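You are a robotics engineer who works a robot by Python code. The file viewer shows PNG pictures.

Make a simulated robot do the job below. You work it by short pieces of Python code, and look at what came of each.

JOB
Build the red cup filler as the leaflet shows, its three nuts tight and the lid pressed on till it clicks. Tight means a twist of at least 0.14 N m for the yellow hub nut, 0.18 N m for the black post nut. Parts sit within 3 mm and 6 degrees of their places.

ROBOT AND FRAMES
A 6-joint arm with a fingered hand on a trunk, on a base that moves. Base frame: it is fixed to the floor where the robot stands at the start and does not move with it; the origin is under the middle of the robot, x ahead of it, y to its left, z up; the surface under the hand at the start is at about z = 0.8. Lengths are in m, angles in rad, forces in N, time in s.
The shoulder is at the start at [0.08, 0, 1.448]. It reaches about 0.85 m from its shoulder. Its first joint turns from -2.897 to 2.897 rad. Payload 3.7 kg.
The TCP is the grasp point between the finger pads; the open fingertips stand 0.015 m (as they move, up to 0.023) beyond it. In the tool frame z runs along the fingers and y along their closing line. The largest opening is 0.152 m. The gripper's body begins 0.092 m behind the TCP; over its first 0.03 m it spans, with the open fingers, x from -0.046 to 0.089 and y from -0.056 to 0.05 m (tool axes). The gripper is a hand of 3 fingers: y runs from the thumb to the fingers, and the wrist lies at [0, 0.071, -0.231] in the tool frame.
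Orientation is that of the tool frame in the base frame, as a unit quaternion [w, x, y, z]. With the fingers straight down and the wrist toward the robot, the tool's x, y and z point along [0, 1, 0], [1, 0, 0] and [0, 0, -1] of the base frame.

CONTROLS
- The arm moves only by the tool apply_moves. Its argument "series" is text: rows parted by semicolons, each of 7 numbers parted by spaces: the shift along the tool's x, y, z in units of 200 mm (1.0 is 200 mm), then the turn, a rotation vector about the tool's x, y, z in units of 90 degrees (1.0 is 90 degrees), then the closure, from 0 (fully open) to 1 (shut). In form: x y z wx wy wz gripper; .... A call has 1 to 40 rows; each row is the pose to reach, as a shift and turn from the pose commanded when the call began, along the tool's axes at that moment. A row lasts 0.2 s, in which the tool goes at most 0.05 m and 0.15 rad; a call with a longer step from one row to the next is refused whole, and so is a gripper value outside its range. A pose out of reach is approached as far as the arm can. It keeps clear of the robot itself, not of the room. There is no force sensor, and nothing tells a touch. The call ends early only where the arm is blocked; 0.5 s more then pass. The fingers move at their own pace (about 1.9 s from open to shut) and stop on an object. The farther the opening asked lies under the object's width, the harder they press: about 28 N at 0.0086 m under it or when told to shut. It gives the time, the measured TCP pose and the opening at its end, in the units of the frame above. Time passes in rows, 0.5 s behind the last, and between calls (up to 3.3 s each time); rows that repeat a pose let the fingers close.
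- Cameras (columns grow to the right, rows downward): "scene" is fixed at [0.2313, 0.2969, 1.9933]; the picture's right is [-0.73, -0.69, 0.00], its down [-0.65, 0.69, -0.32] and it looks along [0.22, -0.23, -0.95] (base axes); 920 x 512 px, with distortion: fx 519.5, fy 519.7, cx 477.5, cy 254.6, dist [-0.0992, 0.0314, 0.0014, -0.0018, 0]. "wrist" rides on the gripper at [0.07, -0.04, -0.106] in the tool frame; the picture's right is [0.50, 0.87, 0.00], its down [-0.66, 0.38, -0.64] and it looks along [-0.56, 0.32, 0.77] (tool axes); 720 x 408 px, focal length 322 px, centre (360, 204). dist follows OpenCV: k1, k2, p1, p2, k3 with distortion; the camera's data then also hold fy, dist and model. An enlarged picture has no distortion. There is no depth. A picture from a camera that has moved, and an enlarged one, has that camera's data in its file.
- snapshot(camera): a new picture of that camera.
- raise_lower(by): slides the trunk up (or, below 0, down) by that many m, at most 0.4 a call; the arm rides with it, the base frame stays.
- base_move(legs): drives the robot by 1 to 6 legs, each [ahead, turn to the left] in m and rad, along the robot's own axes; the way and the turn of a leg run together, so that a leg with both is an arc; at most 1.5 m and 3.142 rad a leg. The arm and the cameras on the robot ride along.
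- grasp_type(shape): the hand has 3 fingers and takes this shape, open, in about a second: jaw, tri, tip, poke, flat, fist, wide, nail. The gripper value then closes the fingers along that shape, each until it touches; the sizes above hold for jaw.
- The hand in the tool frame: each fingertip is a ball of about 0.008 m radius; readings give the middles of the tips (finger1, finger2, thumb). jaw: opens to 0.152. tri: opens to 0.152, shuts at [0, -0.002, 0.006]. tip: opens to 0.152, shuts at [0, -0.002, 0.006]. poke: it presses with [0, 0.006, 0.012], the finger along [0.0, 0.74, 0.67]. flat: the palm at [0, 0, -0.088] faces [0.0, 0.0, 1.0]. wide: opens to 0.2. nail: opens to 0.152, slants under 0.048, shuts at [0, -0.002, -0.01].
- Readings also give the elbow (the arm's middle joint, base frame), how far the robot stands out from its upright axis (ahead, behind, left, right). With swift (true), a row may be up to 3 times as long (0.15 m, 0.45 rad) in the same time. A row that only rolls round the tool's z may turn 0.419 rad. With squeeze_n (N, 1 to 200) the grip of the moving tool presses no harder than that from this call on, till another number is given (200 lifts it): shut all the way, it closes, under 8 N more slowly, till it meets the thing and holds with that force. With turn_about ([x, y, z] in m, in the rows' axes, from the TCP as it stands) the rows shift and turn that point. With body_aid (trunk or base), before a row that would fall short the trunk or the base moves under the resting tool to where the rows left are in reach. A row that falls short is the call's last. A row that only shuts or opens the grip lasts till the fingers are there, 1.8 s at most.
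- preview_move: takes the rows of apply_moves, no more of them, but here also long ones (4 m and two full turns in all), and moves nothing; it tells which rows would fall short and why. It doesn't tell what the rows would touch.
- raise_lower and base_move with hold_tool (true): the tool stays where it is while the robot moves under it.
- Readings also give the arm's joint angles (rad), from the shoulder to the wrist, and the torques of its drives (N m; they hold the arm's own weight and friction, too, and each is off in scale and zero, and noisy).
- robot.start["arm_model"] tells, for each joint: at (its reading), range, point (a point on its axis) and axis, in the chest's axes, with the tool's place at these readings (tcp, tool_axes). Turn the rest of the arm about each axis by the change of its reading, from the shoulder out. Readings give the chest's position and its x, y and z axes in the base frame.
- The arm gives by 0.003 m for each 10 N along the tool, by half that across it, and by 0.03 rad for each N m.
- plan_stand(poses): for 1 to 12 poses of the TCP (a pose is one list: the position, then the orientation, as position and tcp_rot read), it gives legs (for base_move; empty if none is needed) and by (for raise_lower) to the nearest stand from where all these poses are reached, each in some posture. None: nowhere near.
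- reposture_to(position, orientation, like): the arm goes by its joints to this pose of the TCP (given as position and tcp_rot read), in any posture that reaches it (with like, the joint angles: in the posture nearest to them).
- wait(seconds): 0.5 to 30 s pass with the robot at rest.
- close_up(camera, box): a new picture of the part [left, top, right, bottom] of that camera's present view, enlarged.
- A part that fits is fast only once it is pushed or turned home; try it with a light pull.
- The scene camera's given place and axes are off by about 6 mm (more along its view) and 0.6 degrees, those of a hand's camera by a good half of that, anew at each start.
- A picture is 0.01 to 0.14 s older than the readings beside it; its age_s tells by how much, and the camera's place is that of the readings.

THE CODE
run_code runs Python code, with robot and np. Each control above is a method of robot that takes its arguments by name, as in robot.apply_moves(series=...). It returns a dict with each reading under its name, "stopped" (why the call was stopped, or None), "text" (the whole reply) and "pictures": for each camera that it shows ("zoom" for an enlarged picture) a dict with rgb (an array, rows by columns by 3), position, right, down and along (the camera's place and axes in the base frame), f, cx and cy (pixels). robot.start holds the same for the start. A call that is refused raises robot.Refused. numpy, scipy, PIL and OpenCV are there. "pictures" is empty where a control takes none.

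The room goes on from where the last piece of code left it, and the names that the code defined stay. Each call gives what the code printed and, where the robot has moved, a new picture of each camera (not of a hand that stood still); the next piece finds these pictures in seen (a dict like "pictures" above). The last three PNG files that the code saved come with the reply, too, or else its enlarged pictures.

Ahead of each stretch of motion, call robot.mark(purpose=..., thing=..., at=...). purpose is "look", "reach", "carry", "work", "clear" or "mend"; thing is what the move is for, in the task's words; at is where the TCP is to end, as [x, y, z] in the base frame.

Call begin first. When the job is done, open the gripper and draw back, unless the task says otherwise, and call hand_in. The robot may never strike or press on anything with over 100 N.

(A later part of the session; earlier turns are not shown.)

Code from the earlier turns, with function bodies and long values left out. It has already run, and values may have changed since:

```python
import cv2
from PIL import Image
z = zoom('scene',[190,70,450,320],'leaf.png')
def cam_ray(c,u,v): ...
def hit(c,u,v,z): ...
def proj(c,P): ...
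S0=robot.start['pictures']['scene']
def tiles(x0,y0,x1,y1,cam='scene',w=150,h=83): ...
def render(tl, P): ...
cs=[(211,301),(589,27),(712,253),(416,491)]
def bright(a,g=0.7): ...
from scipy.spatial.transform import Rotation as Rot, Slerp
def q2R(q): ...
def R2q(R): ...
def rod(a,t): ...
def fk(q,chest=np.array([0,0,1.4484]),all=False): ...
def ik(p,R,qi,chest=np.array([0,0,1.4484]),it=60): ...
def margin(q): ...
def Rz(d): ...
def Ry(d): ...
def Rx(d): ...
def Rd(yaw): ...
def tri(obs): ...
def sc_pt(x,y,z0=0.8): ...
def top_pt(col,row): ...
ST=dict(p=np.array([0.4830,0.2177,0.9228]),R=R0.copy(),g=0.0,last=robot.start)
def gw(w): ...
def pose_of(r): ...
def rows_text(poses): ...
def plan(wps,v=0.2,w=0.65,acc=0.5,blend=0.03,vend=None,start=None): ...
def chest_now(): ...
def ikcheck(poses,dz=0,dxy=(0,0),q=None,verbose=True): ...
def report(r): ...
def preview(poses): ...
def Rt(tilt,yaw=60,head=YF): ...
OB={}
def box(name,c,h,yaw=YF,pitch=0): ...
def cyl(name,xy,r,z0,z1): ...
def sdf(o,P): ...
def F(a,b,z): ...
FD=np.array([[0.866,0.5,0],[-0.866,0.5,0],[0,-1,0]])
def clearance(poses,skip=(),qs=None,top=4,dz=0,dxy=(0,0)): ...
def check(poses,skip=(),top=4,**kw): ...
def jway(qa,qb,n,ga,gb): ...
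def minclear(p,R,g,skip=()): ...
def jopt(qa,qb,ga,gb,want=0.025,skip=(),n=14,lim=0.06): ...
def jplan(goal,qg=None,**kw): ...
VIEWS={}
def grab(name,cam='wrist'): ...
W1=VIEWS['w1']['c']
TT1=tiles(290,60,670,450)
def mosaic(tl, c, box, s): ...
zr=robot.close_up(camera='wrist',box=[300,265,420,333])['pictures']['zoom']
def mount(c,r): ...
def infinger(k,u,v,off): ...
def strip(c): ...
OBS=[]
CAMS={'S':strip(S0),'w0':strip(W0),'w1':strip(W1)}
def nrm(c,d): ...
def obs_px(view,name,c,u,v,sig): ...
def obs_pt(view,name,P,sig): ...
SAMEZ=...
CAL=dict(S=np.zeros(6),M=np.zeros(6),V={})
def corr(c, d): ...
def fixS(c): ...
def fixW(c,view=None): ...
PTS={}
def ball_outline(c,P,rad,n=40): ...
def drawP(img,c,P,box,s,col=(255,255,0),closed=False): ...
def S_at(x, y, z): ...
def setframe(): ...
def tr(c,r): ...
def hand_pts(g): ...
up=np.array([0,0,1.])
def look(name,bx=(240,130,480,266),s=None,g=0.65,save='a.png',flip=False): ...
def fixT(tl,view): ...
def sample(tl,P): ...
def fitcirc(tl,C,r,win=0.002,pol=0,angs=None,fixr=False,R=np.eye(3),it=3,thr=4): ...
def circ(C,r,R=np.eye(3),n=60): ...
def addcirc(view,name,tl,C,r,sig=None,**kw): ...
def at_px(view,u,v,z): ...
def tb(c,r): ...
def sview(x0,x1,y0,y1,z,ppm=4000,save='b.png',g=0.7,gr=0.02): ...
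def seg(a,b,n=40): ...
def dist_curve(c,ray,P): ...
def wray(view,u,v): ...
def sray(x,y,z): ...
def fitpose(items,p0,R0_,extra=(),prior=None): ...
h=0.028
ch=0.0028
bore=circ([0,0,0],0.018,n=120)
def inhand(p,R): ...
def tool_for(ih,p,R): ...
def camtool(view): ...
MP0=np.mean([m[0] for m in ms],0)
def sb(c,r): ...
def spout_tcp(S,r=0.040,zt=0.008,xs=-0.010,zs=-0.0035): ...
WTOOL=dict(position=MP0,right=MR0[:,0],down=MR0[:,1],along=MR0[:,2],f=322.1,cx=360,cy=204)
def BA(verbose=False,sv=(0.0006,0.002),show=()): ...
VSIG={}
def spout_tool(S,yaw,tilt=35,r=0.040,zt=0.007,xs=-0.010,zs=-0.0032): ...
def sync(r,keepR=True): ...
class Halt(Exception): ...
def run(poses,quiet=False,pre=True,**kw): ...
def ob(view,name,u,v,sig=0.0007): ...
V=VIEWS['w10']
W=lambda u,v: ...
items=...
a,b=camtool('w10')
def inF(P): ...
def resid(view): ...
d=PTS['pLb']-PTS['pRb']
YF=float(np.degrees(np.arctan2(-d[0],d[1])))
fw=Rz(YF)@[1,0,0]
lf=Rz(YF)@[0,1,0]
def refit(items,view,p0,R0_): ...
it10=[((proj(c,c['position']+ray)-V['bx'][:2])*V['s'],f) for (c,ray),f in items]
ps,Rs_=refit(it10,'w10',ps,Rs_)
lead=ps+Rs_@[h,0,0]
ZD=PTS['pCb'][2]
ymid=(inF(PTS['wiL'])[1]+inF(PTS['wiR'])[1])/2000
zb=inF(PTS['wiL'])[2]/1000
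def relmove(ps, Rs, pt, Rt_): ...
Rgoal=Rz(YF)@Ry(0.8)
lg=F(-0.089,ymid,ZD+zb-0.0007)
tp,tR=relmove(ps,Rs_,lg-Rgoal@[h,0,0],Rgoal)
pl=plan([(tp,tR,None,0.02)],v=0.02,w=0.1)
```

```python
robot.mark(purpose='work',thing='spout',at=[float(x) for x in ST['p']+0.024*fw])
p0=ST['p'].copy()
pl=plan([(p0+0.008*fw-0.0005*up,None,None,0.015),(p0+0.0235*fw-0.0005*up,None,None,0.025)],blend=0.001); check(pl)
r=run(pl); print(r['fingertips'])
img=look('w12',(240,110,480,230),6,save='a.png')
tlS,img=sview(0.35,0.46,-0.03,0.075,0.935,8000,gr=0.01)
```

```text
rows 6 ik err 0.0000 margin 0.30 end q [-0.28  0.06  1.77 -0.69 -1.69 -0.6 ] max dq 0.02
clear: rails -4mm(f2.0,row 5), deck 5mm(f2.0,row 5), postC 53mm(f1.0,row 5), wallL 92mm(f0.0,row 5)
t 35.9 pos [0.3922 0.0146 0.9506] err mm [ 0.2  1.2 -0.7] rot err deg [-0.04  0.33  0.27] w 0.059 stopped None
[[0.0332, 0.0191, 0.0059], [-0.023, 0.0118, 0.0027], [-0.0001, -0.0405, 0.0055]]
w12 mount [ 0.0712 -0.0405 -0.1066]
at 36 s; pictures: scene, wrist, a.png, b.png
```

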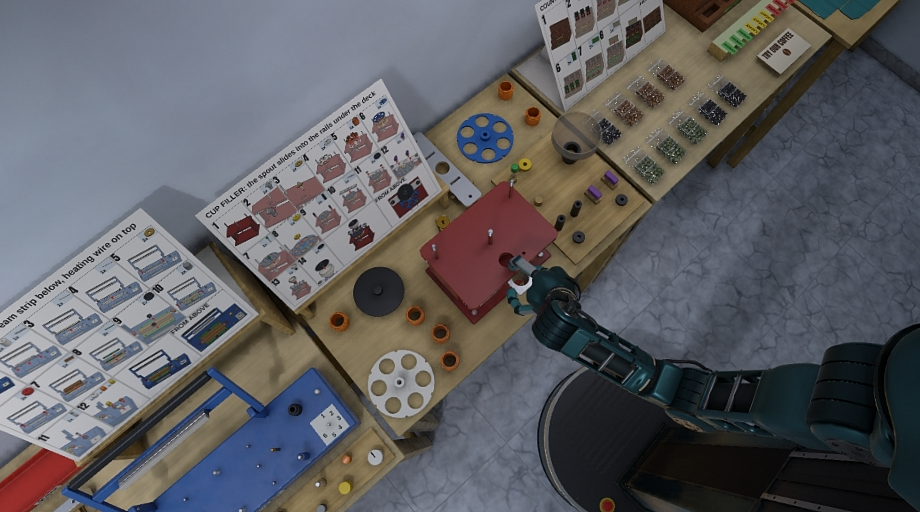

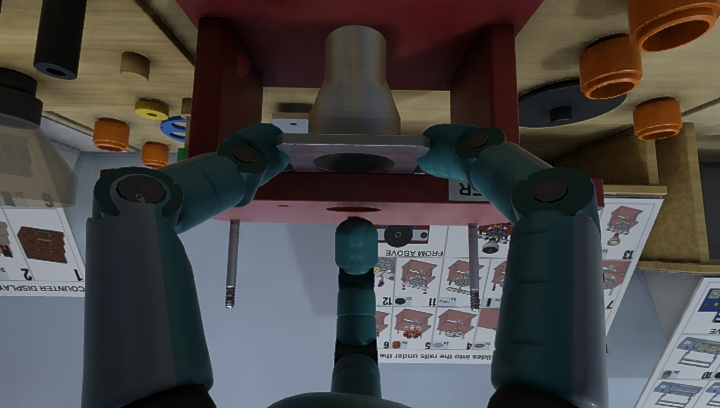

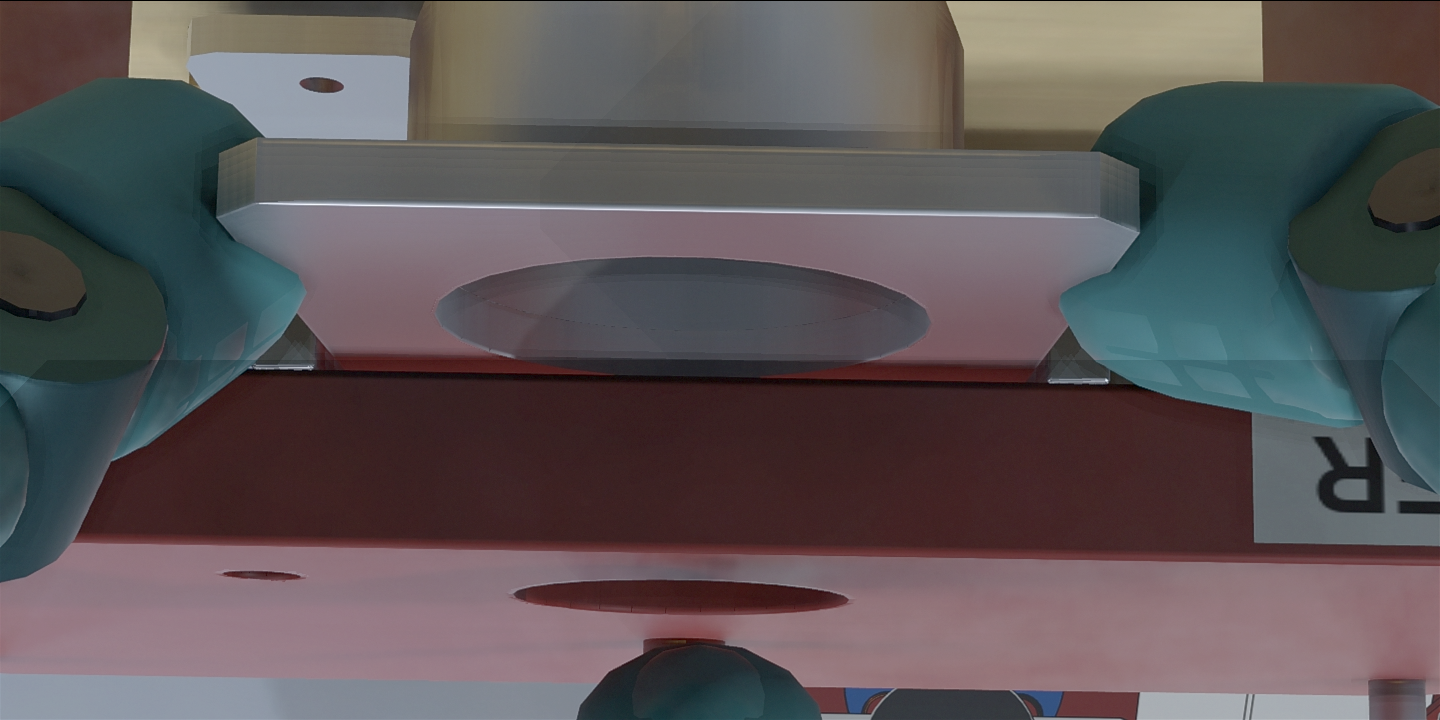

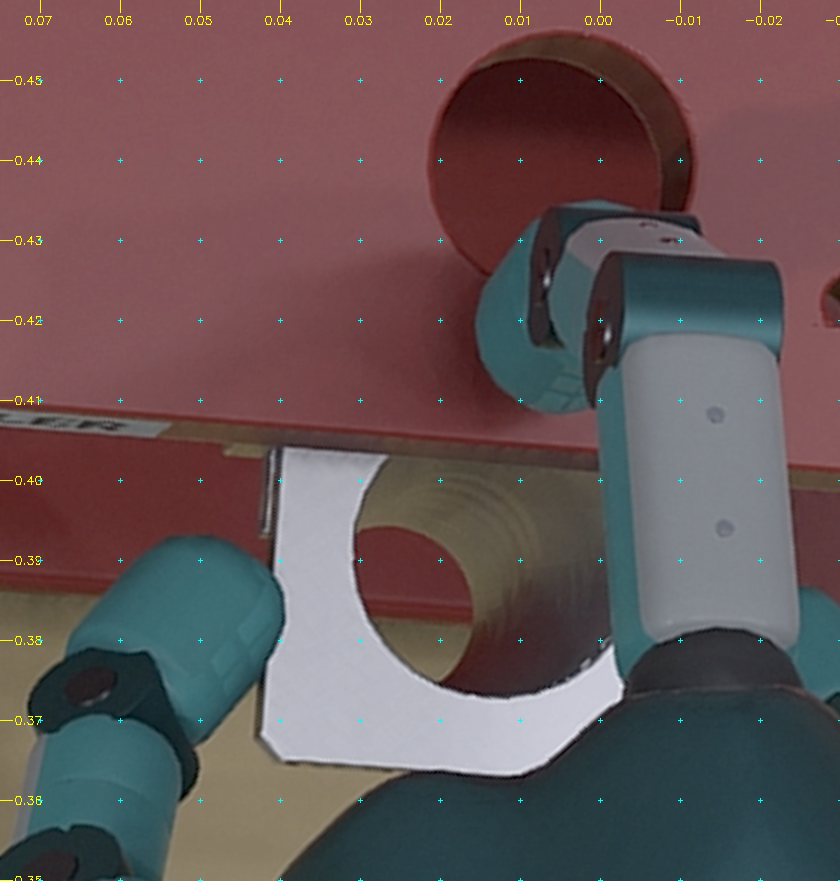

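```python
def r_of(g): return float(np.interp(g,[0,0.7,0.763,0.9,1],[0.084,0.0306,0.0225,0.009,0.008]))
def hand_pts(g):
    r=r_of(g); pts=[];rad=[];nm=[]
    rd=np.interp(r,[0.008,0.0207,0.048,0.084],[0.025,0.034,0.053,0.075]); rk=np.interp(r,[0.008,0.0207,0.048,0.084],[0.046,0.050,0.059,0.066])
    zt=np.interp(r,[0.008,0.0207,0.03,0.084],[0.001,0.0045,0.0065,0.006])
    for k,d in enumerate(FD):
        ch=[(r,zt),(rd,-0.019),(rk,-0.048),(0.036,-0.092)]
        for i in range(3):
            for t in np.linspace(0,1,4,endpoint=False):
                a=np.array(ch[i])*(1-t)+np.array(ch[i+1])*t
                pts.append(d*a[0]+[0,0,a[1]]);rad.append([0.009,0.0105,0.012][i]);nm.append('f%d.%d'%(k,i))
    for a in np.radians(np.arange(0,360,30)):
        pts.append([0.03*np.cos(a),0.03*np.sin(a),-0.108]);rad.append(0.02);nm.append('palm')
    for p_,r_,n_ in (([0,0,-0.13],0.042,'palm'),([0,0.026,-0.177],0.042,'flange'),([0,0.071,-0.231],0.058,'wrist'),([0.08,-0.046,-0.12],0.018,'cam'),([0.05,-0.03,-0.12],0.012,'cam')):
        pts.append(p_);rad.append(r_);nm.append(n_)
    return np.array(pts),np.array(rad),nm
HP={}
WC=fixW(WTOOL)
def infinger(k,u,v,off):
    d=FD[k]; n=np.cross([0,0,1],d); n=n*np.sign(n@MP0)
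    ray=cam_ray(WC,u,v); t=(off-WC['position']@n)/(ray@n); P=WC['position']+t*ray; return np.array([P@d,P[2]])
print('r48',infinger(2,180+165/3.5,60+306/3.5,0.0095),infinger(2,121,188,0.0115),infinger(0,180+1123/3.5,60+256/3.5,0.0095),infinger(0,569,190,0.0115))
print('r21',infinger(2,712/2.5,430/2.5,0.0095),infinger(2,470/2.5,487/2.5,0.0115),infinger(0,1094/2.5,392/2.5,0.0095),infinger(0,1278/2.5,490/2.5,0.0115))
print('r84',infinger(2,136,109,0.0095),infinger(2,112,187,0.0115),infinger(0,572,108,0.0095),infinger(0,593,190,0.0115))
ZD=PTS['pCb'][2]
box('deck',F(0,0,ZD-0.007),[0.085,0.125,0.007],YF)
del OB['rails']
box('railL',F(-0.05,0.028,ZD-0.019),[0.044,0.006,0.005],YF);box('railR',F(-0.05,-0.028,ZD-0.019),[0.044,0.006,0.005],YF)
box('flange',F(-0.091,0,ZD-0.0175),[0.028,0.028,0.002],YF); cyl('funnel',F(-0.091,0,0),0.0205,ZD-0.04,ZD-0.0175)
RP=Rt(64,0,YF); tt=np.array([0,-0.0475,0.007])
def push_pose(x,z=ZD-0.0325): return F(x,0,z)-RP@tt
p0=ST['p']+0.003*fw; R0_=ST['R']
pl0=[(ST['p']+0.0015*fw,R0_,0.63),(p0,R0_,0.63),(p0,R0_,0.56),(p0,R0_,0.47),(p0,R0_,0.47)]
pl=plan([(p0-0.036*fw+0.008*up,None,0.47,0.08),(push_pose(-0.142),RP,None),(push_pose(-0.126),None,None,0.04)],start=pl0[-1],blend=0.012); check(pl,top=5)
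pl2=plan([(push_pose(-0.076),None,None,0.03)],start=pl[-1]); check(pl+pl2,skip=('funnel','flange'))
```

```text
r48 [ 0.0533 -0.0177] [ 0.0675 -0.0511] [ 0.0601 -0.0147] [ 0.0645 -0.0501]
r21 [ 0.0336 -0.0173] [ 0.055  -0.0457] [ 0.0389 -0.0119] [ 0.053  -0.0452]
r84 [ 0.08   -0.0184] [ 0.069  -0.0517] [ 0.08   -0.0181] [ 0.0683 -0.0527]
rows 15 ik err 0.0000 margin 0.26 end q [-0.11 -0.17  1.96 -0.08 -1.38  0.19] max dq 0.09
clear: flange 4mm(f2.0,row 0), funnel 6mm(f2.0,row 14), railR 14mm(f2.0,row 0), railL 15mm(f0.0,row 0), deck 22mm(f2.0,row 0)
rows 24 ik err 0.0000 margin 0.26 end q [-0.08 -0.03  1.81 -0.07 -1.37  0.16] max dq 0.09
clear: deck 7mm(f2.0,row 23), railL 13mm(f2.1,row 23), railR 13mm(f2.1,row 23), postC 48mm(f0.0,row 23)
at 36 s; pictures: none, as the robot has not moved
```

```python
r=run(pl0)
robot.mark(purpose='reach',thing='spout',at=[float(x) for x in pl[-1][0]])
r=run(pl); print(r['fingertips'])
img=look('w13',(60,60,420,264),3.5,save='a.png')
tlS,img=sview(0.34,0.46,-0.03,0.075,0.935,7000,gr=0.01)
```

```text
t 38.1 pos [0.3951 0.0153 0.9511] err mm [ 0.1  2.1 -0.2] rot err deg [-0.03  0.29  0.24] w 0.0804 stopped None
t 41.5 pos [0.3759 0.0148 0.9633] err mm [ 1.2  0.9 -1. ] rot err deg [0.06 0.26 0.08] w 0.0805 stopped None
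[[0.0422, 0.0244, 0.0061], [-0.0418, 0.0238, 0.0065], [-0.0002, -0.0491, 0.0064]]
w13 mount [ 0.0704 -0.0421 -0.1062]
at 42 s; pictures: scene, wrist, a.png, b.png
```

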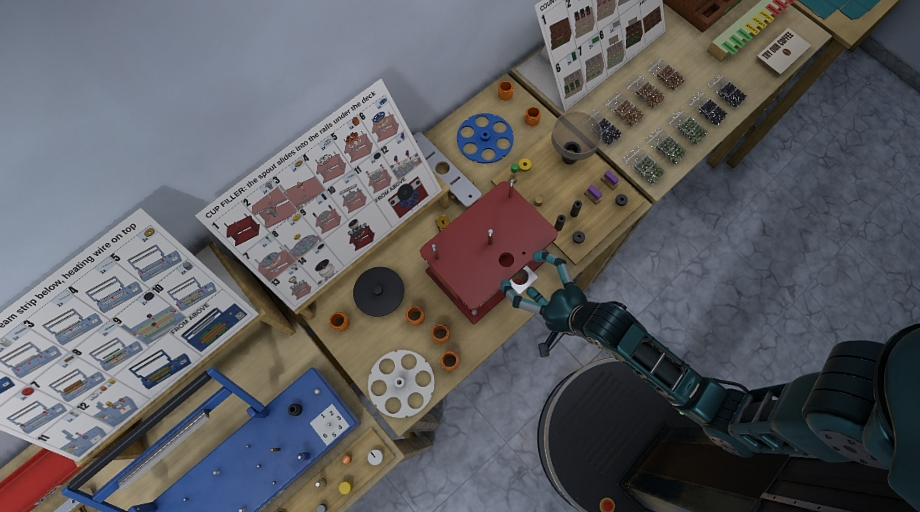

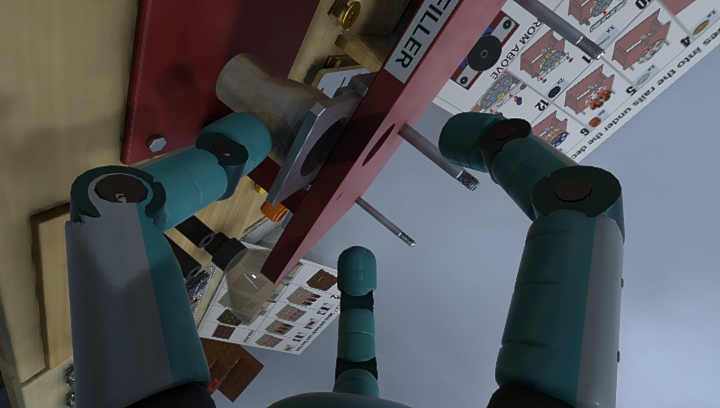

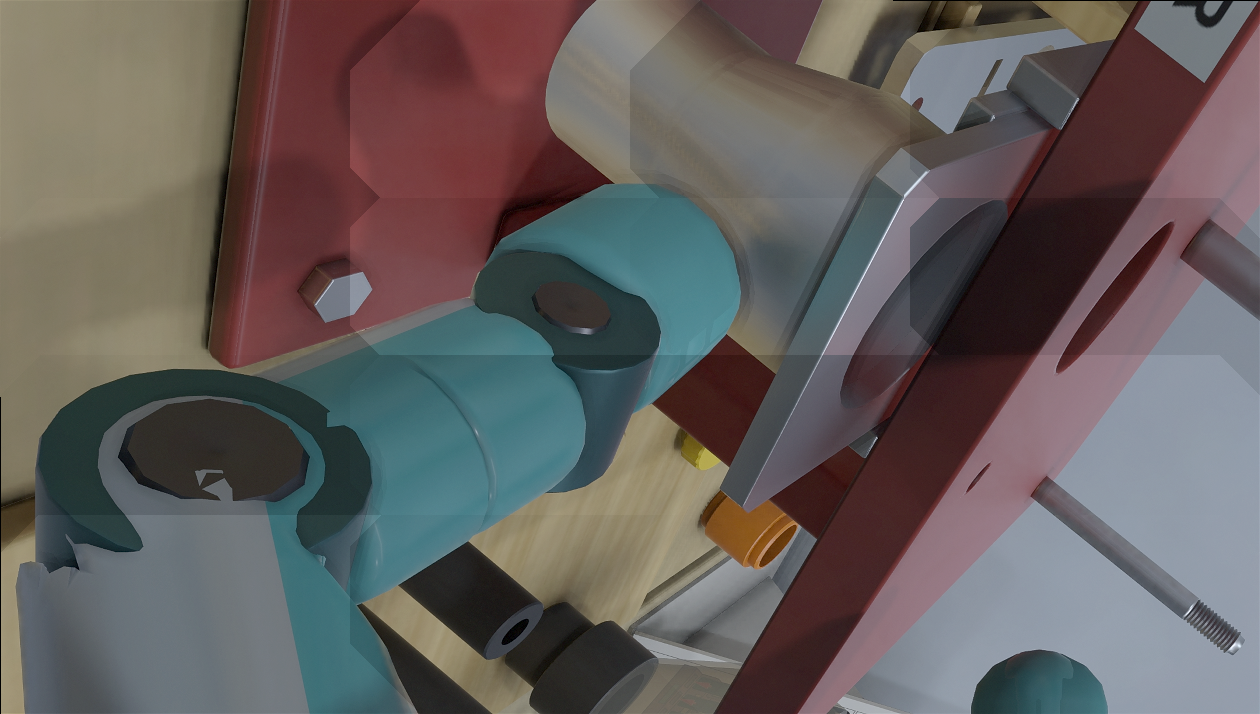

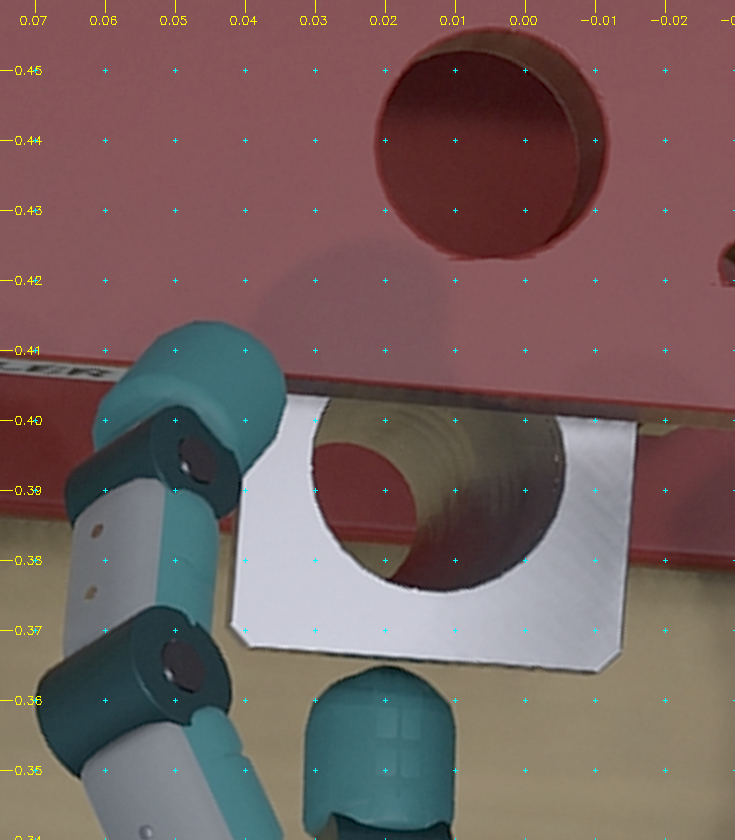

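```python
off=-0.0008*lf+0.0015*up
robot.mark(purpose='work',thing='spout',at=[float(x) for x in push_pose(-0.075)+off])
pl=plan([(push_pose(-0.118)+off,None,None,0.025),(push_pose(-0.085)+off,None,None,0.035),(push_pose(-0.0755)+off,None,None,0.015)],blend=0.002); check(pl,skip=('funnel','flange'))
r=run(pl); print(r['fingertips'],r['joint torques'])
img=look('w14',(120,40,420,210),4,save='a.png')
tlS,img=sview(0.385,0.47,-0.03,0.05,ZD-0.0157,9000,gr=0.01,save=None)
c_=fixS(strip(TT1[0]))
for C_,r_,col in ((F(-0.0496,0,ZD-0.0157),0.018,(255,255,0)),):
    P=circ(C_,r_); cv2.polylines(img,[np.stack([(0.05-P[:,1])*9000,(0.47-P[:,0])*9000],1).astype(np.int32)],True,col,1)
Image.fromarray(img).save('b.png')
```

```text
rows 10 ik err 0.0000 margin 0.62 end q [-0.08 -0.02  1.82 -0.06 -1.38  0.15] max dq 0.02
clear: deck 5mm(f2.0,row 9), railR 12mm(f2.1,row 9), railL 13mm(f2.1,row 9), postC 47mm(f0.0,row 9)
t 43.8 pos [0.4241 0.0087 0.9651] err mm [-0.9 -0.5 -0.7] rot err deg [-0.08  0.27 -0.  ] w 0.0807 stopped None
[[0.0422, 0.0244, 0.0061], [-0.0418, 0.0238, 0.0065], [-0.0002, -0.0491, 0.0064]] [-0.9, 8.41, 1.03, 3.18, -0.3, 0.69, 0.15]
w14 mount [ 0.0702 -0.041  -0.1037]
at 44 s; pictures: scene, wrist, a.png, b.png
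```

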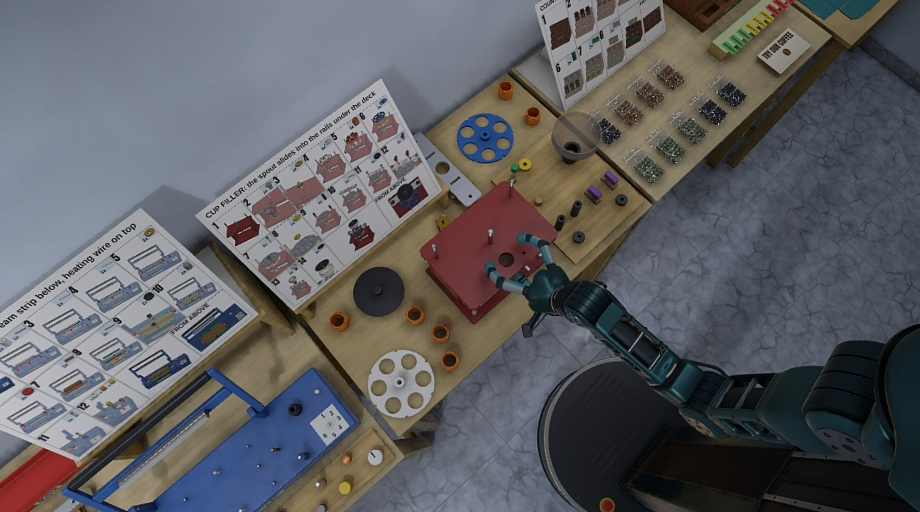

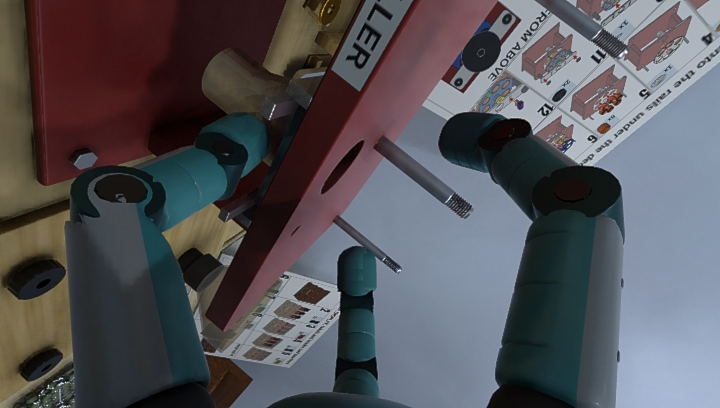

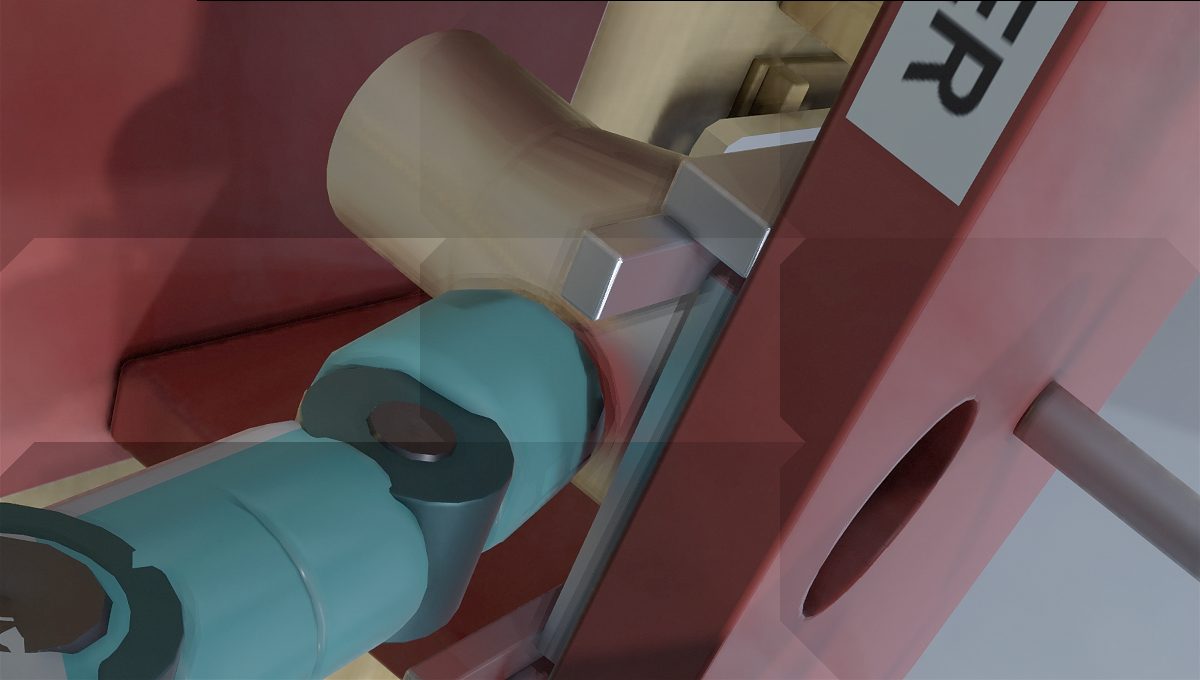

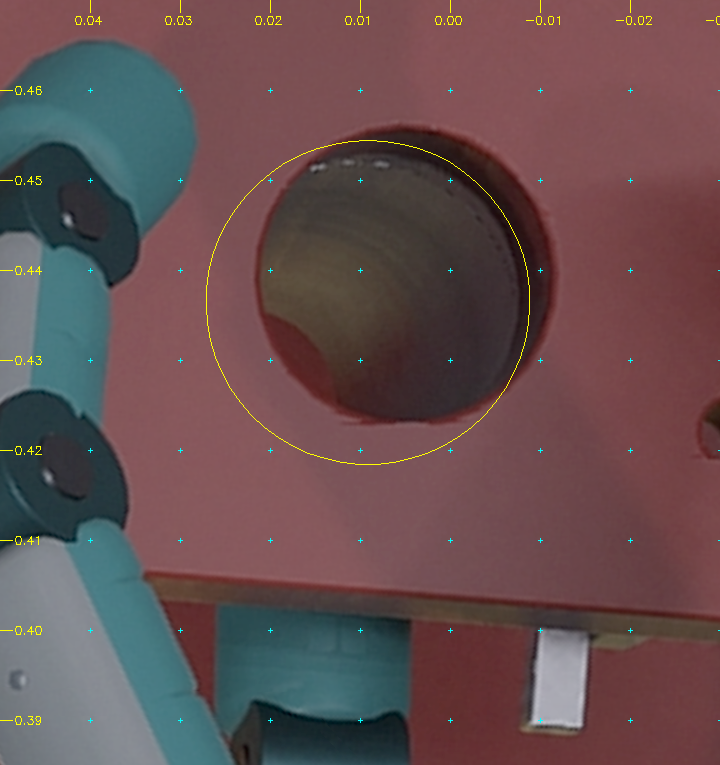

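```python
pl=plan([(ST['p']+0.0043*fw,None,None,0.01)]); pl+=pl[-1:]
r=run(pl); print(r['fingertips'],r['joint torques'])
def draw_o(img,P,x1,y1,ppm,col=(255,255,0)): cv2.polylines(img,[(np.stack([(y1-P[:,1])*ppm,(x1-P[:,0])*ppm],1)*8).astype(np.int32)],False,col,1,cv2.LINE_AA,3)
tlS,img=sview(0.41,0.47,-0.02,0.04,ZD-0.0157,9000,gr=0.01,save=None,g=0.5)
draw_o(img,circ(F(-0.0496,0,0),0.018)[8:50],0.47,0.04,9000); Image.fromarray(img).save('b.png')
img=look('w14',(220,60,340,215),5,save='a.png')
```

```text
t 44.7 pos [0.4281 0.0096 0.9658] err mm [-1.2  0.7 -0. ] rot err deg [-0.    0.42  0.04] w 0.0812 stopped None
[[0.0422, 0.0244, 0.0061], [-0.0418, 0.0238, 0.0065], [-0.0002, -0.0491, 0.0064]] [-1.21, 10.61, 1.38, 3.84, -0.34, 1.09, 0.12]
w14 mount [ 0.0705 -0.0422 -0.1064]
at 45 s; pictures: scene, wrist, b.png, a.png
```

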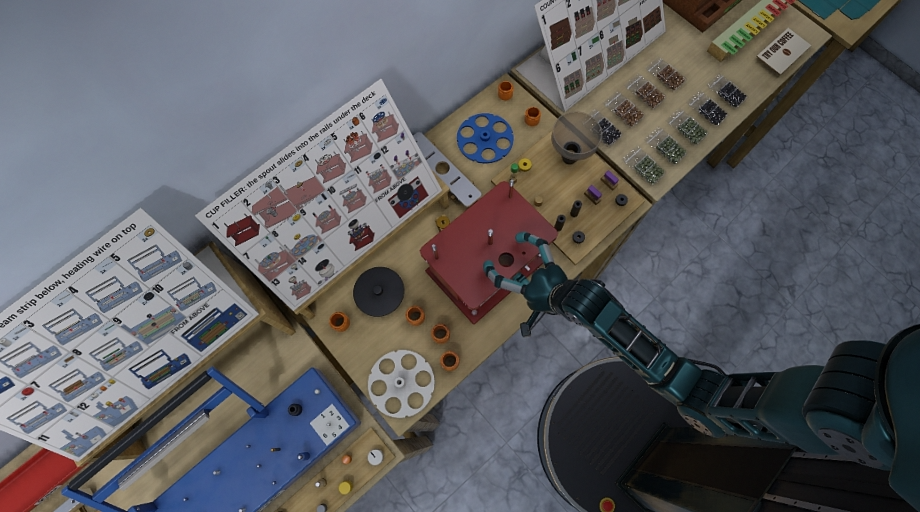

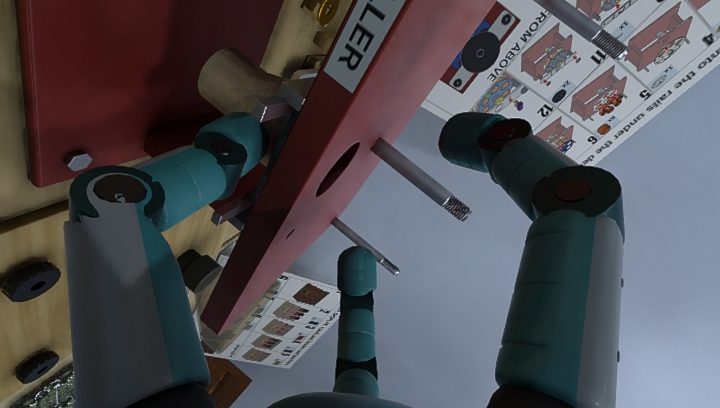

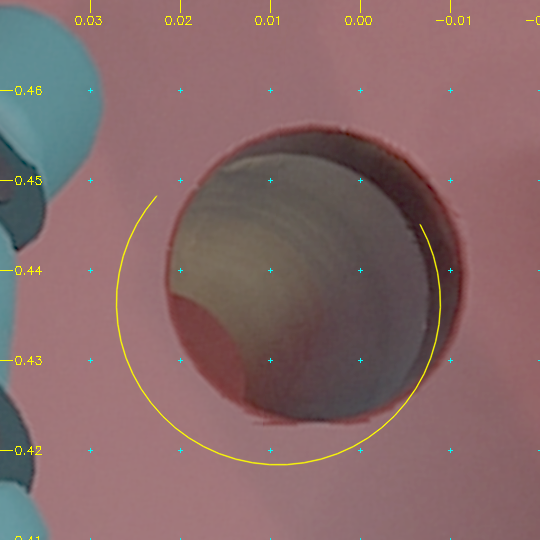

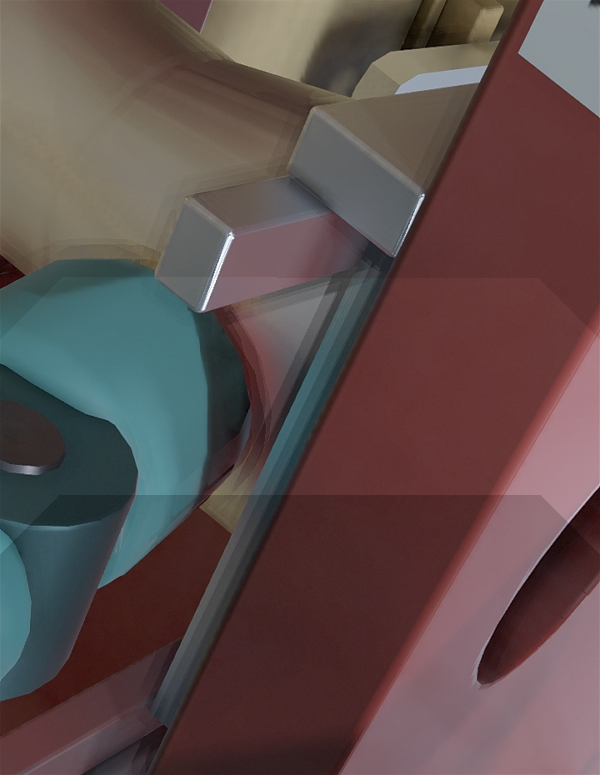

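```python
def feas(P,yaw,bx,cz,by=0,R=None):
    az=np.arctan2(P[1]-by,P[0]-bx); rel=np.radians(yaw)-az
    q,e=ik(np.array(P,float),Rd(yaw) if R is None else R,[-az,0.3,0,1.4,-0.5,-1.4,-rel-0.2],chest=np.array([bx,by,cz]),it=25)
    el=0.08+0.343*np.sin(q[1]+0.0)
    return e<5e-4 and margin(q)>0.04 and q[3]>0.3 and q[1]>-0.28,q
POS=dict(washer=(0.64,0.007,0.825),hubLo=(0.486,0.005,0.96),hubHi=(0.486,0.005,1.07),wdisc=(0.444,0.342,0.83),cup0=(0.394,0.234,0.835),cup3=(0.637,0.344,0.835),cup5=(0.785,-0.376,0.835),bhub=(0.73,-0.239,0.82),pinh=(0.419,-0.026,1.08),
 sp1=(0.427,-0.175,0.865),pL=(0.544,0.106,1.09),pR=(0.527,-0.103,1.09),bridge=(0.74,-0.094,0.825),nut2=(0.36,-0.335,0.825),hopHi=(0.535,0,1.17),lidHi=(0.535,0,1.2))
for bx_,cz in ((0.0,1.45),(0.1,1.45),(0.15,1.45),(0.15,1.35),(0.2,1.35)):
    print('base',bx_,'chest',cz)
    o=[]
    for n,P in POS.items():
        ok=[y for y in range(0,241,10) if feas(P,y,bx_,cz)[0]]
        o.append('%s %s'%(n,(ok[0],ok[-1]) if ok else None))
    print('   ',', '.join(o))
```

```text
base 0.0 chest 1.45
    washer None, hubLo (90, 170), hubHi (120, 160), wdisc (170, 210), cup0 (0, 210), cup3 None, cup5 None, bhub None, pinh (130, 160), sp1 (30, 140), pL (120, 180), pR (100, 150), bridge None, nut2 (30, 120), hopHi (150, 160), lidHi None
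base 0.1 chest 1.45
    washer (100, 170), hubLo (100, 170), hubHi (140, 160), wdisc (120, 220), cup0 (110, 220), cup3 None, cup5 None, bhub None, pinh None, sp1 (40, 130), pL (150, 180), pR (120, 140), bridge None, nut2 (0, 110), hopHi None, lidHi None
base 0.15 chest 1.45
    washer (50, 170), hubLo (110, 160), hubHi None, wdisc (0, 230), cup0 (120, 220), cup3 (200, 210), cup5 None, bhub None, pinh None, sp1 (40, 110), pL (170, 180), pR (130, 140), bridge (140, 160), nut2 (0, 100), hopHi None, lidHi None
base 0.15 chest 1.35
    washer (80, 170), hubLo (140, 140), hubHi None, wdisc (140, 220), cup0 (150, 220), cup3 (140, 210), cup5 None, bhub (90, 140), pinh None, sp1 (70, 130), pL None, pR None, bridge (80, 160), nut2 (20, 100), hopHi None, lidHi None
base 0.2 chest 1.35
    washer (90, 170), hubLo None, hubHi None, wdisc (150, 230), cup0 (160, 220), cup3 (110, 210), cup5 None, bhub (60, 140), pinh None, sp1 (60, 80), pL None, pR None, bridge (30, 160), nut2 (10, 90), hopHi None, lidHi None
at 45 s; pictures: none, as the robot has not moved
```

```python
P,res_=tri([(fixW(VIEWS['w2']['c'],'w2'),1560/2.5,872/2.5),(fixW(W1,'w1'),1002/2.5,841/2.5),(fixS(S0),*proj(S0,[0.78-46/1700,0.55-915/1700,0.8]))]); print(P,res_)
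zc=fixS(z if isinstance(z,dict) else None)
rays=np.array([cam_ray(zc,*c) for c in cs]); A=np.stack([rays[0],-rays[1],rays[2],-rays[3]],1); s_=np.linalg.svd(A)[2][-1]; s_/=s_[3]
Cn=rays*s_[:,None]; n=np.cross(Cn[1]-Cn[0],Cn[3]-Cn[0]); k=((P-zc['position'])@n)/(Cn[0]@n); LC=zc['position']+k*Cn; print(LC,[inF(x) for x in LC])
for zz in (0.81,0.82,0.83): print('washer',zz,S_at(0.68-194/3600,0.16-561/3600,zz),inF(S_at(0.68-194/3600,0.16-561/3600,zz)))
print('washer tri',tri([(fixW(dict(seen['wrist']),None),325,8),(fixS(S0),*proj(S0,[0.68-194/3600,0.16-561/3600,0.8]))]))
zz=LC[2][2]-0.004
print('shelf front right corner',inF(S_at(*tb(368,670),zz)),'leg foot',inF(S_at(*tb(245,765),0.8)), 'ZD',ZD, CAL['V']['w10'])
tlS,img=sview(0.59,0.74,-0.13,0.08,0.82,6000,gr=0.02)
zw=robot.close_up(camera='wrist',box=[270,0,390,68])['pictures']['zoom']; Image.fromarray(bright(zw['rgb'],0.55)).save('a.png')
```

```text
[0.6984 0.0481 0.9579] [0.0006 0.0003 0.0003]
[[ 0.8448  0.3815  1.1649]
 [ 0.8102 -0.0361  1.1689]
 [ 0.6626 -0.0247  0.906 ]
 [ 0.6971  0.3928  0.9019]] [array([328.67, 402.94, 213.77]), array([326.61, -16.06, 217.82]), array([178.52, -16.21, -45.08]), array([180.58, 402.79, -49.13])]
washer 0.81 [0.6402 0.0059 0.81  ] [ 153.87   12.6  -141.08]
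washer 0.82 [0.6368 0.0083 0.82  ] [ 150.25   14.73 -131.08]
washer 0.83 [0.6333 0.0107 0.83  ] [ 146.63   16.85 -121.08]
washer tri (array([0.6405, 0.005 , 0.8089]), array([0.0006, 0.0006]))
shelf front right corner [171.86 -33.57 -49.08] leg foot [ 179.03  -23.41 -151.08] ZD 0.9510775706608804 [-0.0004  0.0007  0.0005  0.001   0.0012  0.0003]
at 45 s; pictures: b.png, a.png
```

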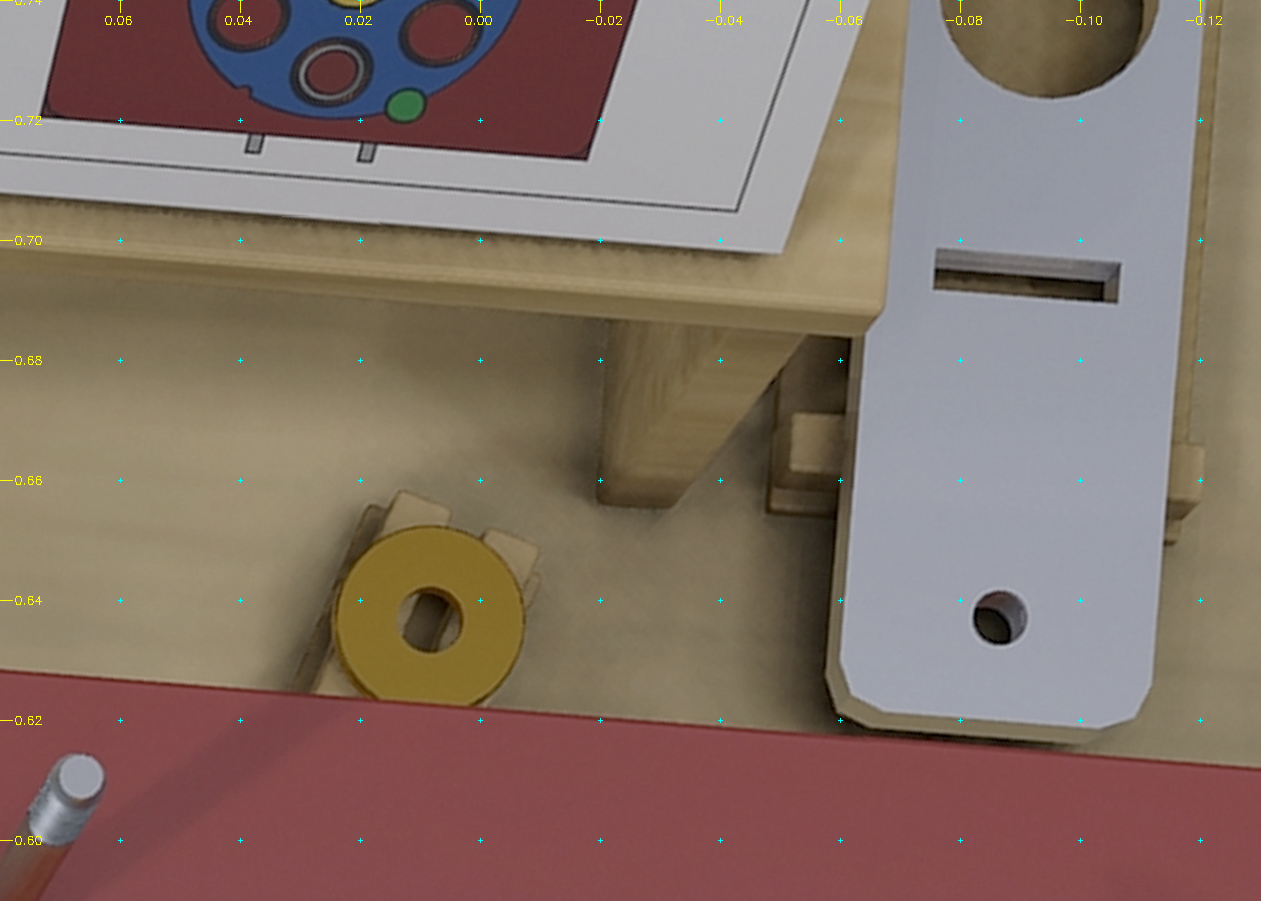

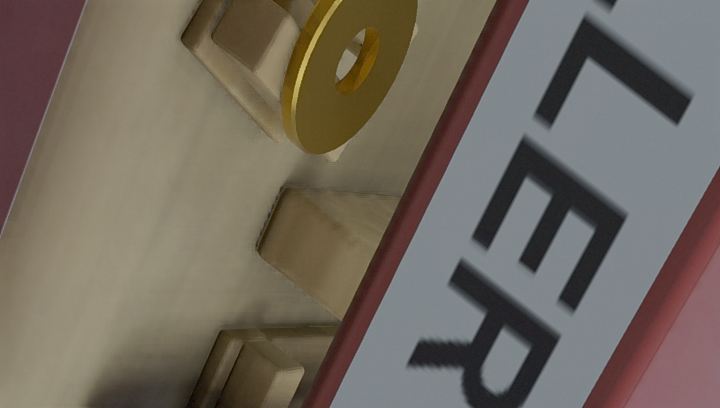

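```python
pm,Rm=pose_of(ST['last']); cS=fixS(S0)
uv=proj(cS,pm+Rm@[0,0,-0.1]); print(uv)
tl=fixT(tiles(470,215,660,375),'S')
# view in the tool's own x-z plane (y=0)
def planeview(tl,O,U,Vv,u0,u1,v0,v1,ppm):
    A,B=np.meshgrid(np.arange(u0,u1,1/ppm),np.arange(v0,v1,1/ppm)); return render(tl,O+A[...,None]*U+B[...,None]*Vv)
cdir=cS['position']-(pm+Rm@[0,0,-0.1]); cdir/=np.linalg.norm(cdir); print('view dir in tool',Rm.T@cdir)
U=np.cross(Rm[:,2],cdir);U/=np.linalg.norm(U);Vv=np.cross(cdir,U);O=pm+Rm@[0,0,-0.1]
img=bright(planeview(tl,O,U,Vv,-0.13,0.13,-0.2,0.13,4000),0.5).copy()
def pv(P):
    d=P-cS['position']; t=((O-cS['position'])@cdir)/(d@cdir); Q=cS['position']+d*t[...,None]-O
    return np.stack([(Q@U+0.13)*4000,(Q@Vv+0.2)*4000],-1)
pts,rad,nm=hand_pts(0.46)
for p_,r_ in zip(pts,rad):
    c_=pv((pm+Rm@p_)[None])[0]; cv2.circle(img,tuple(c_.astype(int)),int(r_*4000),(255,255,0),1,cv2.LINE_AA)
Image.fromarray(img).save('a.png')
```

```text
[541.9182 285.6163]
view dir in tool [ 0.2575  0.8049 -0.5346]
at 45 s; pictures: a.png
```

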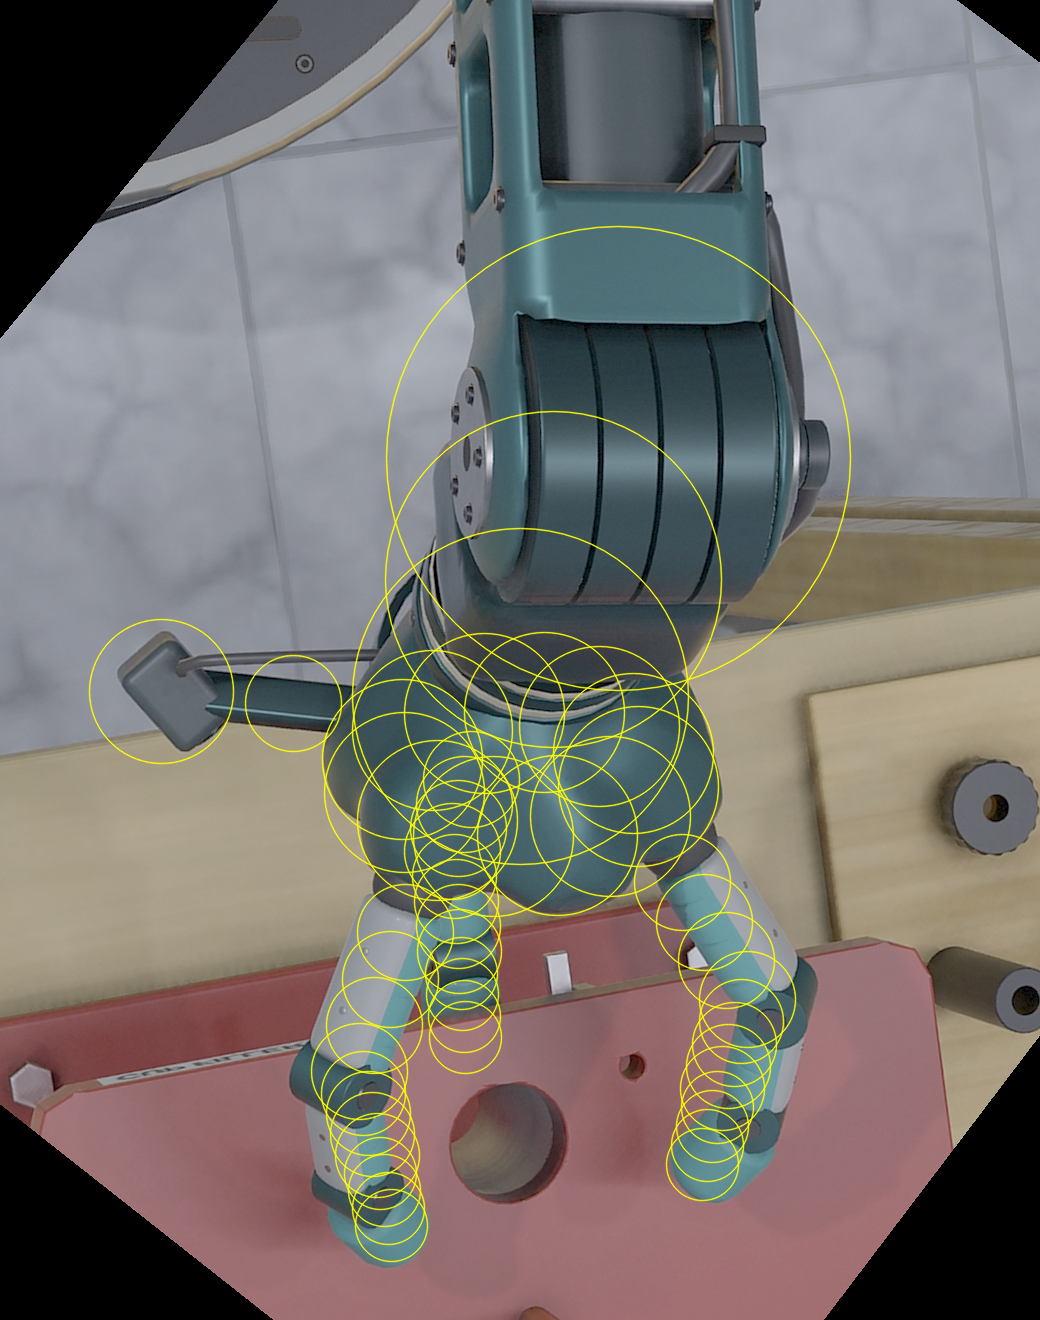

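```python
def hand_pts(g,rs=None):
    pts=[];rad=[];nm=[]
    for k,d in enumerate(FD):
        r=r_of(g) if rs is None else rs[k]; kn=[0.008,0.0207,0.048,0.084]
        rd=np.interp(r,kn,[0.029,0.039,0.060,0.080] if k<2 else [0.026,0.034,0.054,0.080]); zd=np.interp(r,kn,[-0.012,-0.012,-0.015,-0.018] if k<2 else [-0.018,-0.017,-0.018,-0.018])
        rk=np.interp(r,kn,[0.050,0.054,0.066,0.069]); zk=np.interp(r,kn,[-0.044,-0.0455,-0.0505,-0.052])
        zt=np.interp(r,[0.008,0.0207,0.03,0.084],[0.001,0.0045,0.0065,0.006])
        ch=[(r,zt),(rd,zd),(rk,zk),(0.036,-0.092)]
        for i in range(3):
            for t in np.linspace(0,1,4,endpoint=False):
                a=np.array(ch[i])*(1-t)+np.array(ch[i+1])*t
                pts.append(d*a[0]+[0,0,a[1]]);rad.append([0.009 if t>0 else 0.008,0.0105,0.012][i]);nm.append('f%d.%d'%(k,i))
    for a in np.radians(np.arange(0,360,30)):
        pts.append([0.03*np.cos(a),0.03*np.sin(a),-0.108]);rad.append(0.02);nm.append('palm')
    for p_,r_,n_ in (([0,0,-0.125],0.042,'palm'),([0,0.026,-0.177],0.042,'flange'),([0,0.071,-0.231],0.056,'wrist'),([0.08,-0.046,-0.12],0.017,'cam'),([0.055,-0.032,-0.122],0.01,'cam')):
        pts.append(p_);rad.append(r_);nm.append(n_)
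    return np.array(pts),np.array(rad),nm
HP={}
def tri2(rays):
    A=np.zeros((3,3));b=np.zeros(3)
    for c,d in rays: M=np.eye(3)-np.outer(d,d);A+=M;b+=M@c['position']
    P=np.linalg.solve(A,b); return P,np.array([np.linalg.norm(np.cross(P-c['position'],d)) for c,d in rays])*1000
sb=lambda c,r: sray(0.74-r/6000,0.08-c/6000,0.82)
zr1=fixW(zr,'w1'); wr=lambda u,v:(zr1,cam_ray(zr1,720-u/2,408-v/2))
for a_,b_ in (((885,308),(1008,467)),((868,335),(1008,572))):
    P,e=tri2([sb(*a_),wr(*b_)]); print('shelf corner',inF(P),P,e)
zwf=fixW(zw); WASH,e=tri2([sb(430,619),(zwf,cam_ray(zwf,357,61))]); print('washer',WASH,inF(WASH),e)
for c_,r_ in ((0,670),(1261,770)):
    c,d=sb(c_,r_); print('deck back',inF(c['position']+d*(ZD-c['position'][2])/d[2]))
for n,(c_,r_,zz) in dict(legL=(598,503,0.8),legR=(675,507,0.8),stickA=(400,490,WASH[2]-0.003),stickA2=(450,508,WASH[2]-0.003),stickB=(490,530,WASH[2]-0.003),stickB2=(538,548,WASH[2]-0.003),stickAnear=(315,693,WASH[2]-0.003),bridge=(845,660,0.824)).items():
    c,d=sb(c_,r_); print(n,inF(c['position']+d*(zz-c['position'][2])/d[2])-[*inF(WASH)[:2],0])
```

```text
shelf corner [174.07 -34.56 -49.03] [ 0.6567 -0.0427  0.9021] [0.1965 0.1965]
shelf corner [174.69 -35.25 -61.32] [ 0.6573 -0.0434  0.8898] [0.144 0.144]
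washer [0.6384 0.0066 0.8152] [ 152.01   13.13 -135.89] [0.604 0.604]
deck back [ 90.37 105.35   0.  ]
deck back [ 90.08 -81.64   0.  ]
legL [  27.34  -29.48 -151.08]
legR [  27.68  -42.55 -151.08]
stickA [  22.3     6.68 -138.89]
stickA2 [  19.94   -1.92 -138.89]
stickB [  16.78   -8.9  -138.89]
stickB2 [  14.39  -17.16 -138.89]
stickAnear [ -12.76   18.25 -138.89]
bridge [  -4.61  -66.77 -127.08]
at 45 s; pictures: none, as the robot has not moved
```

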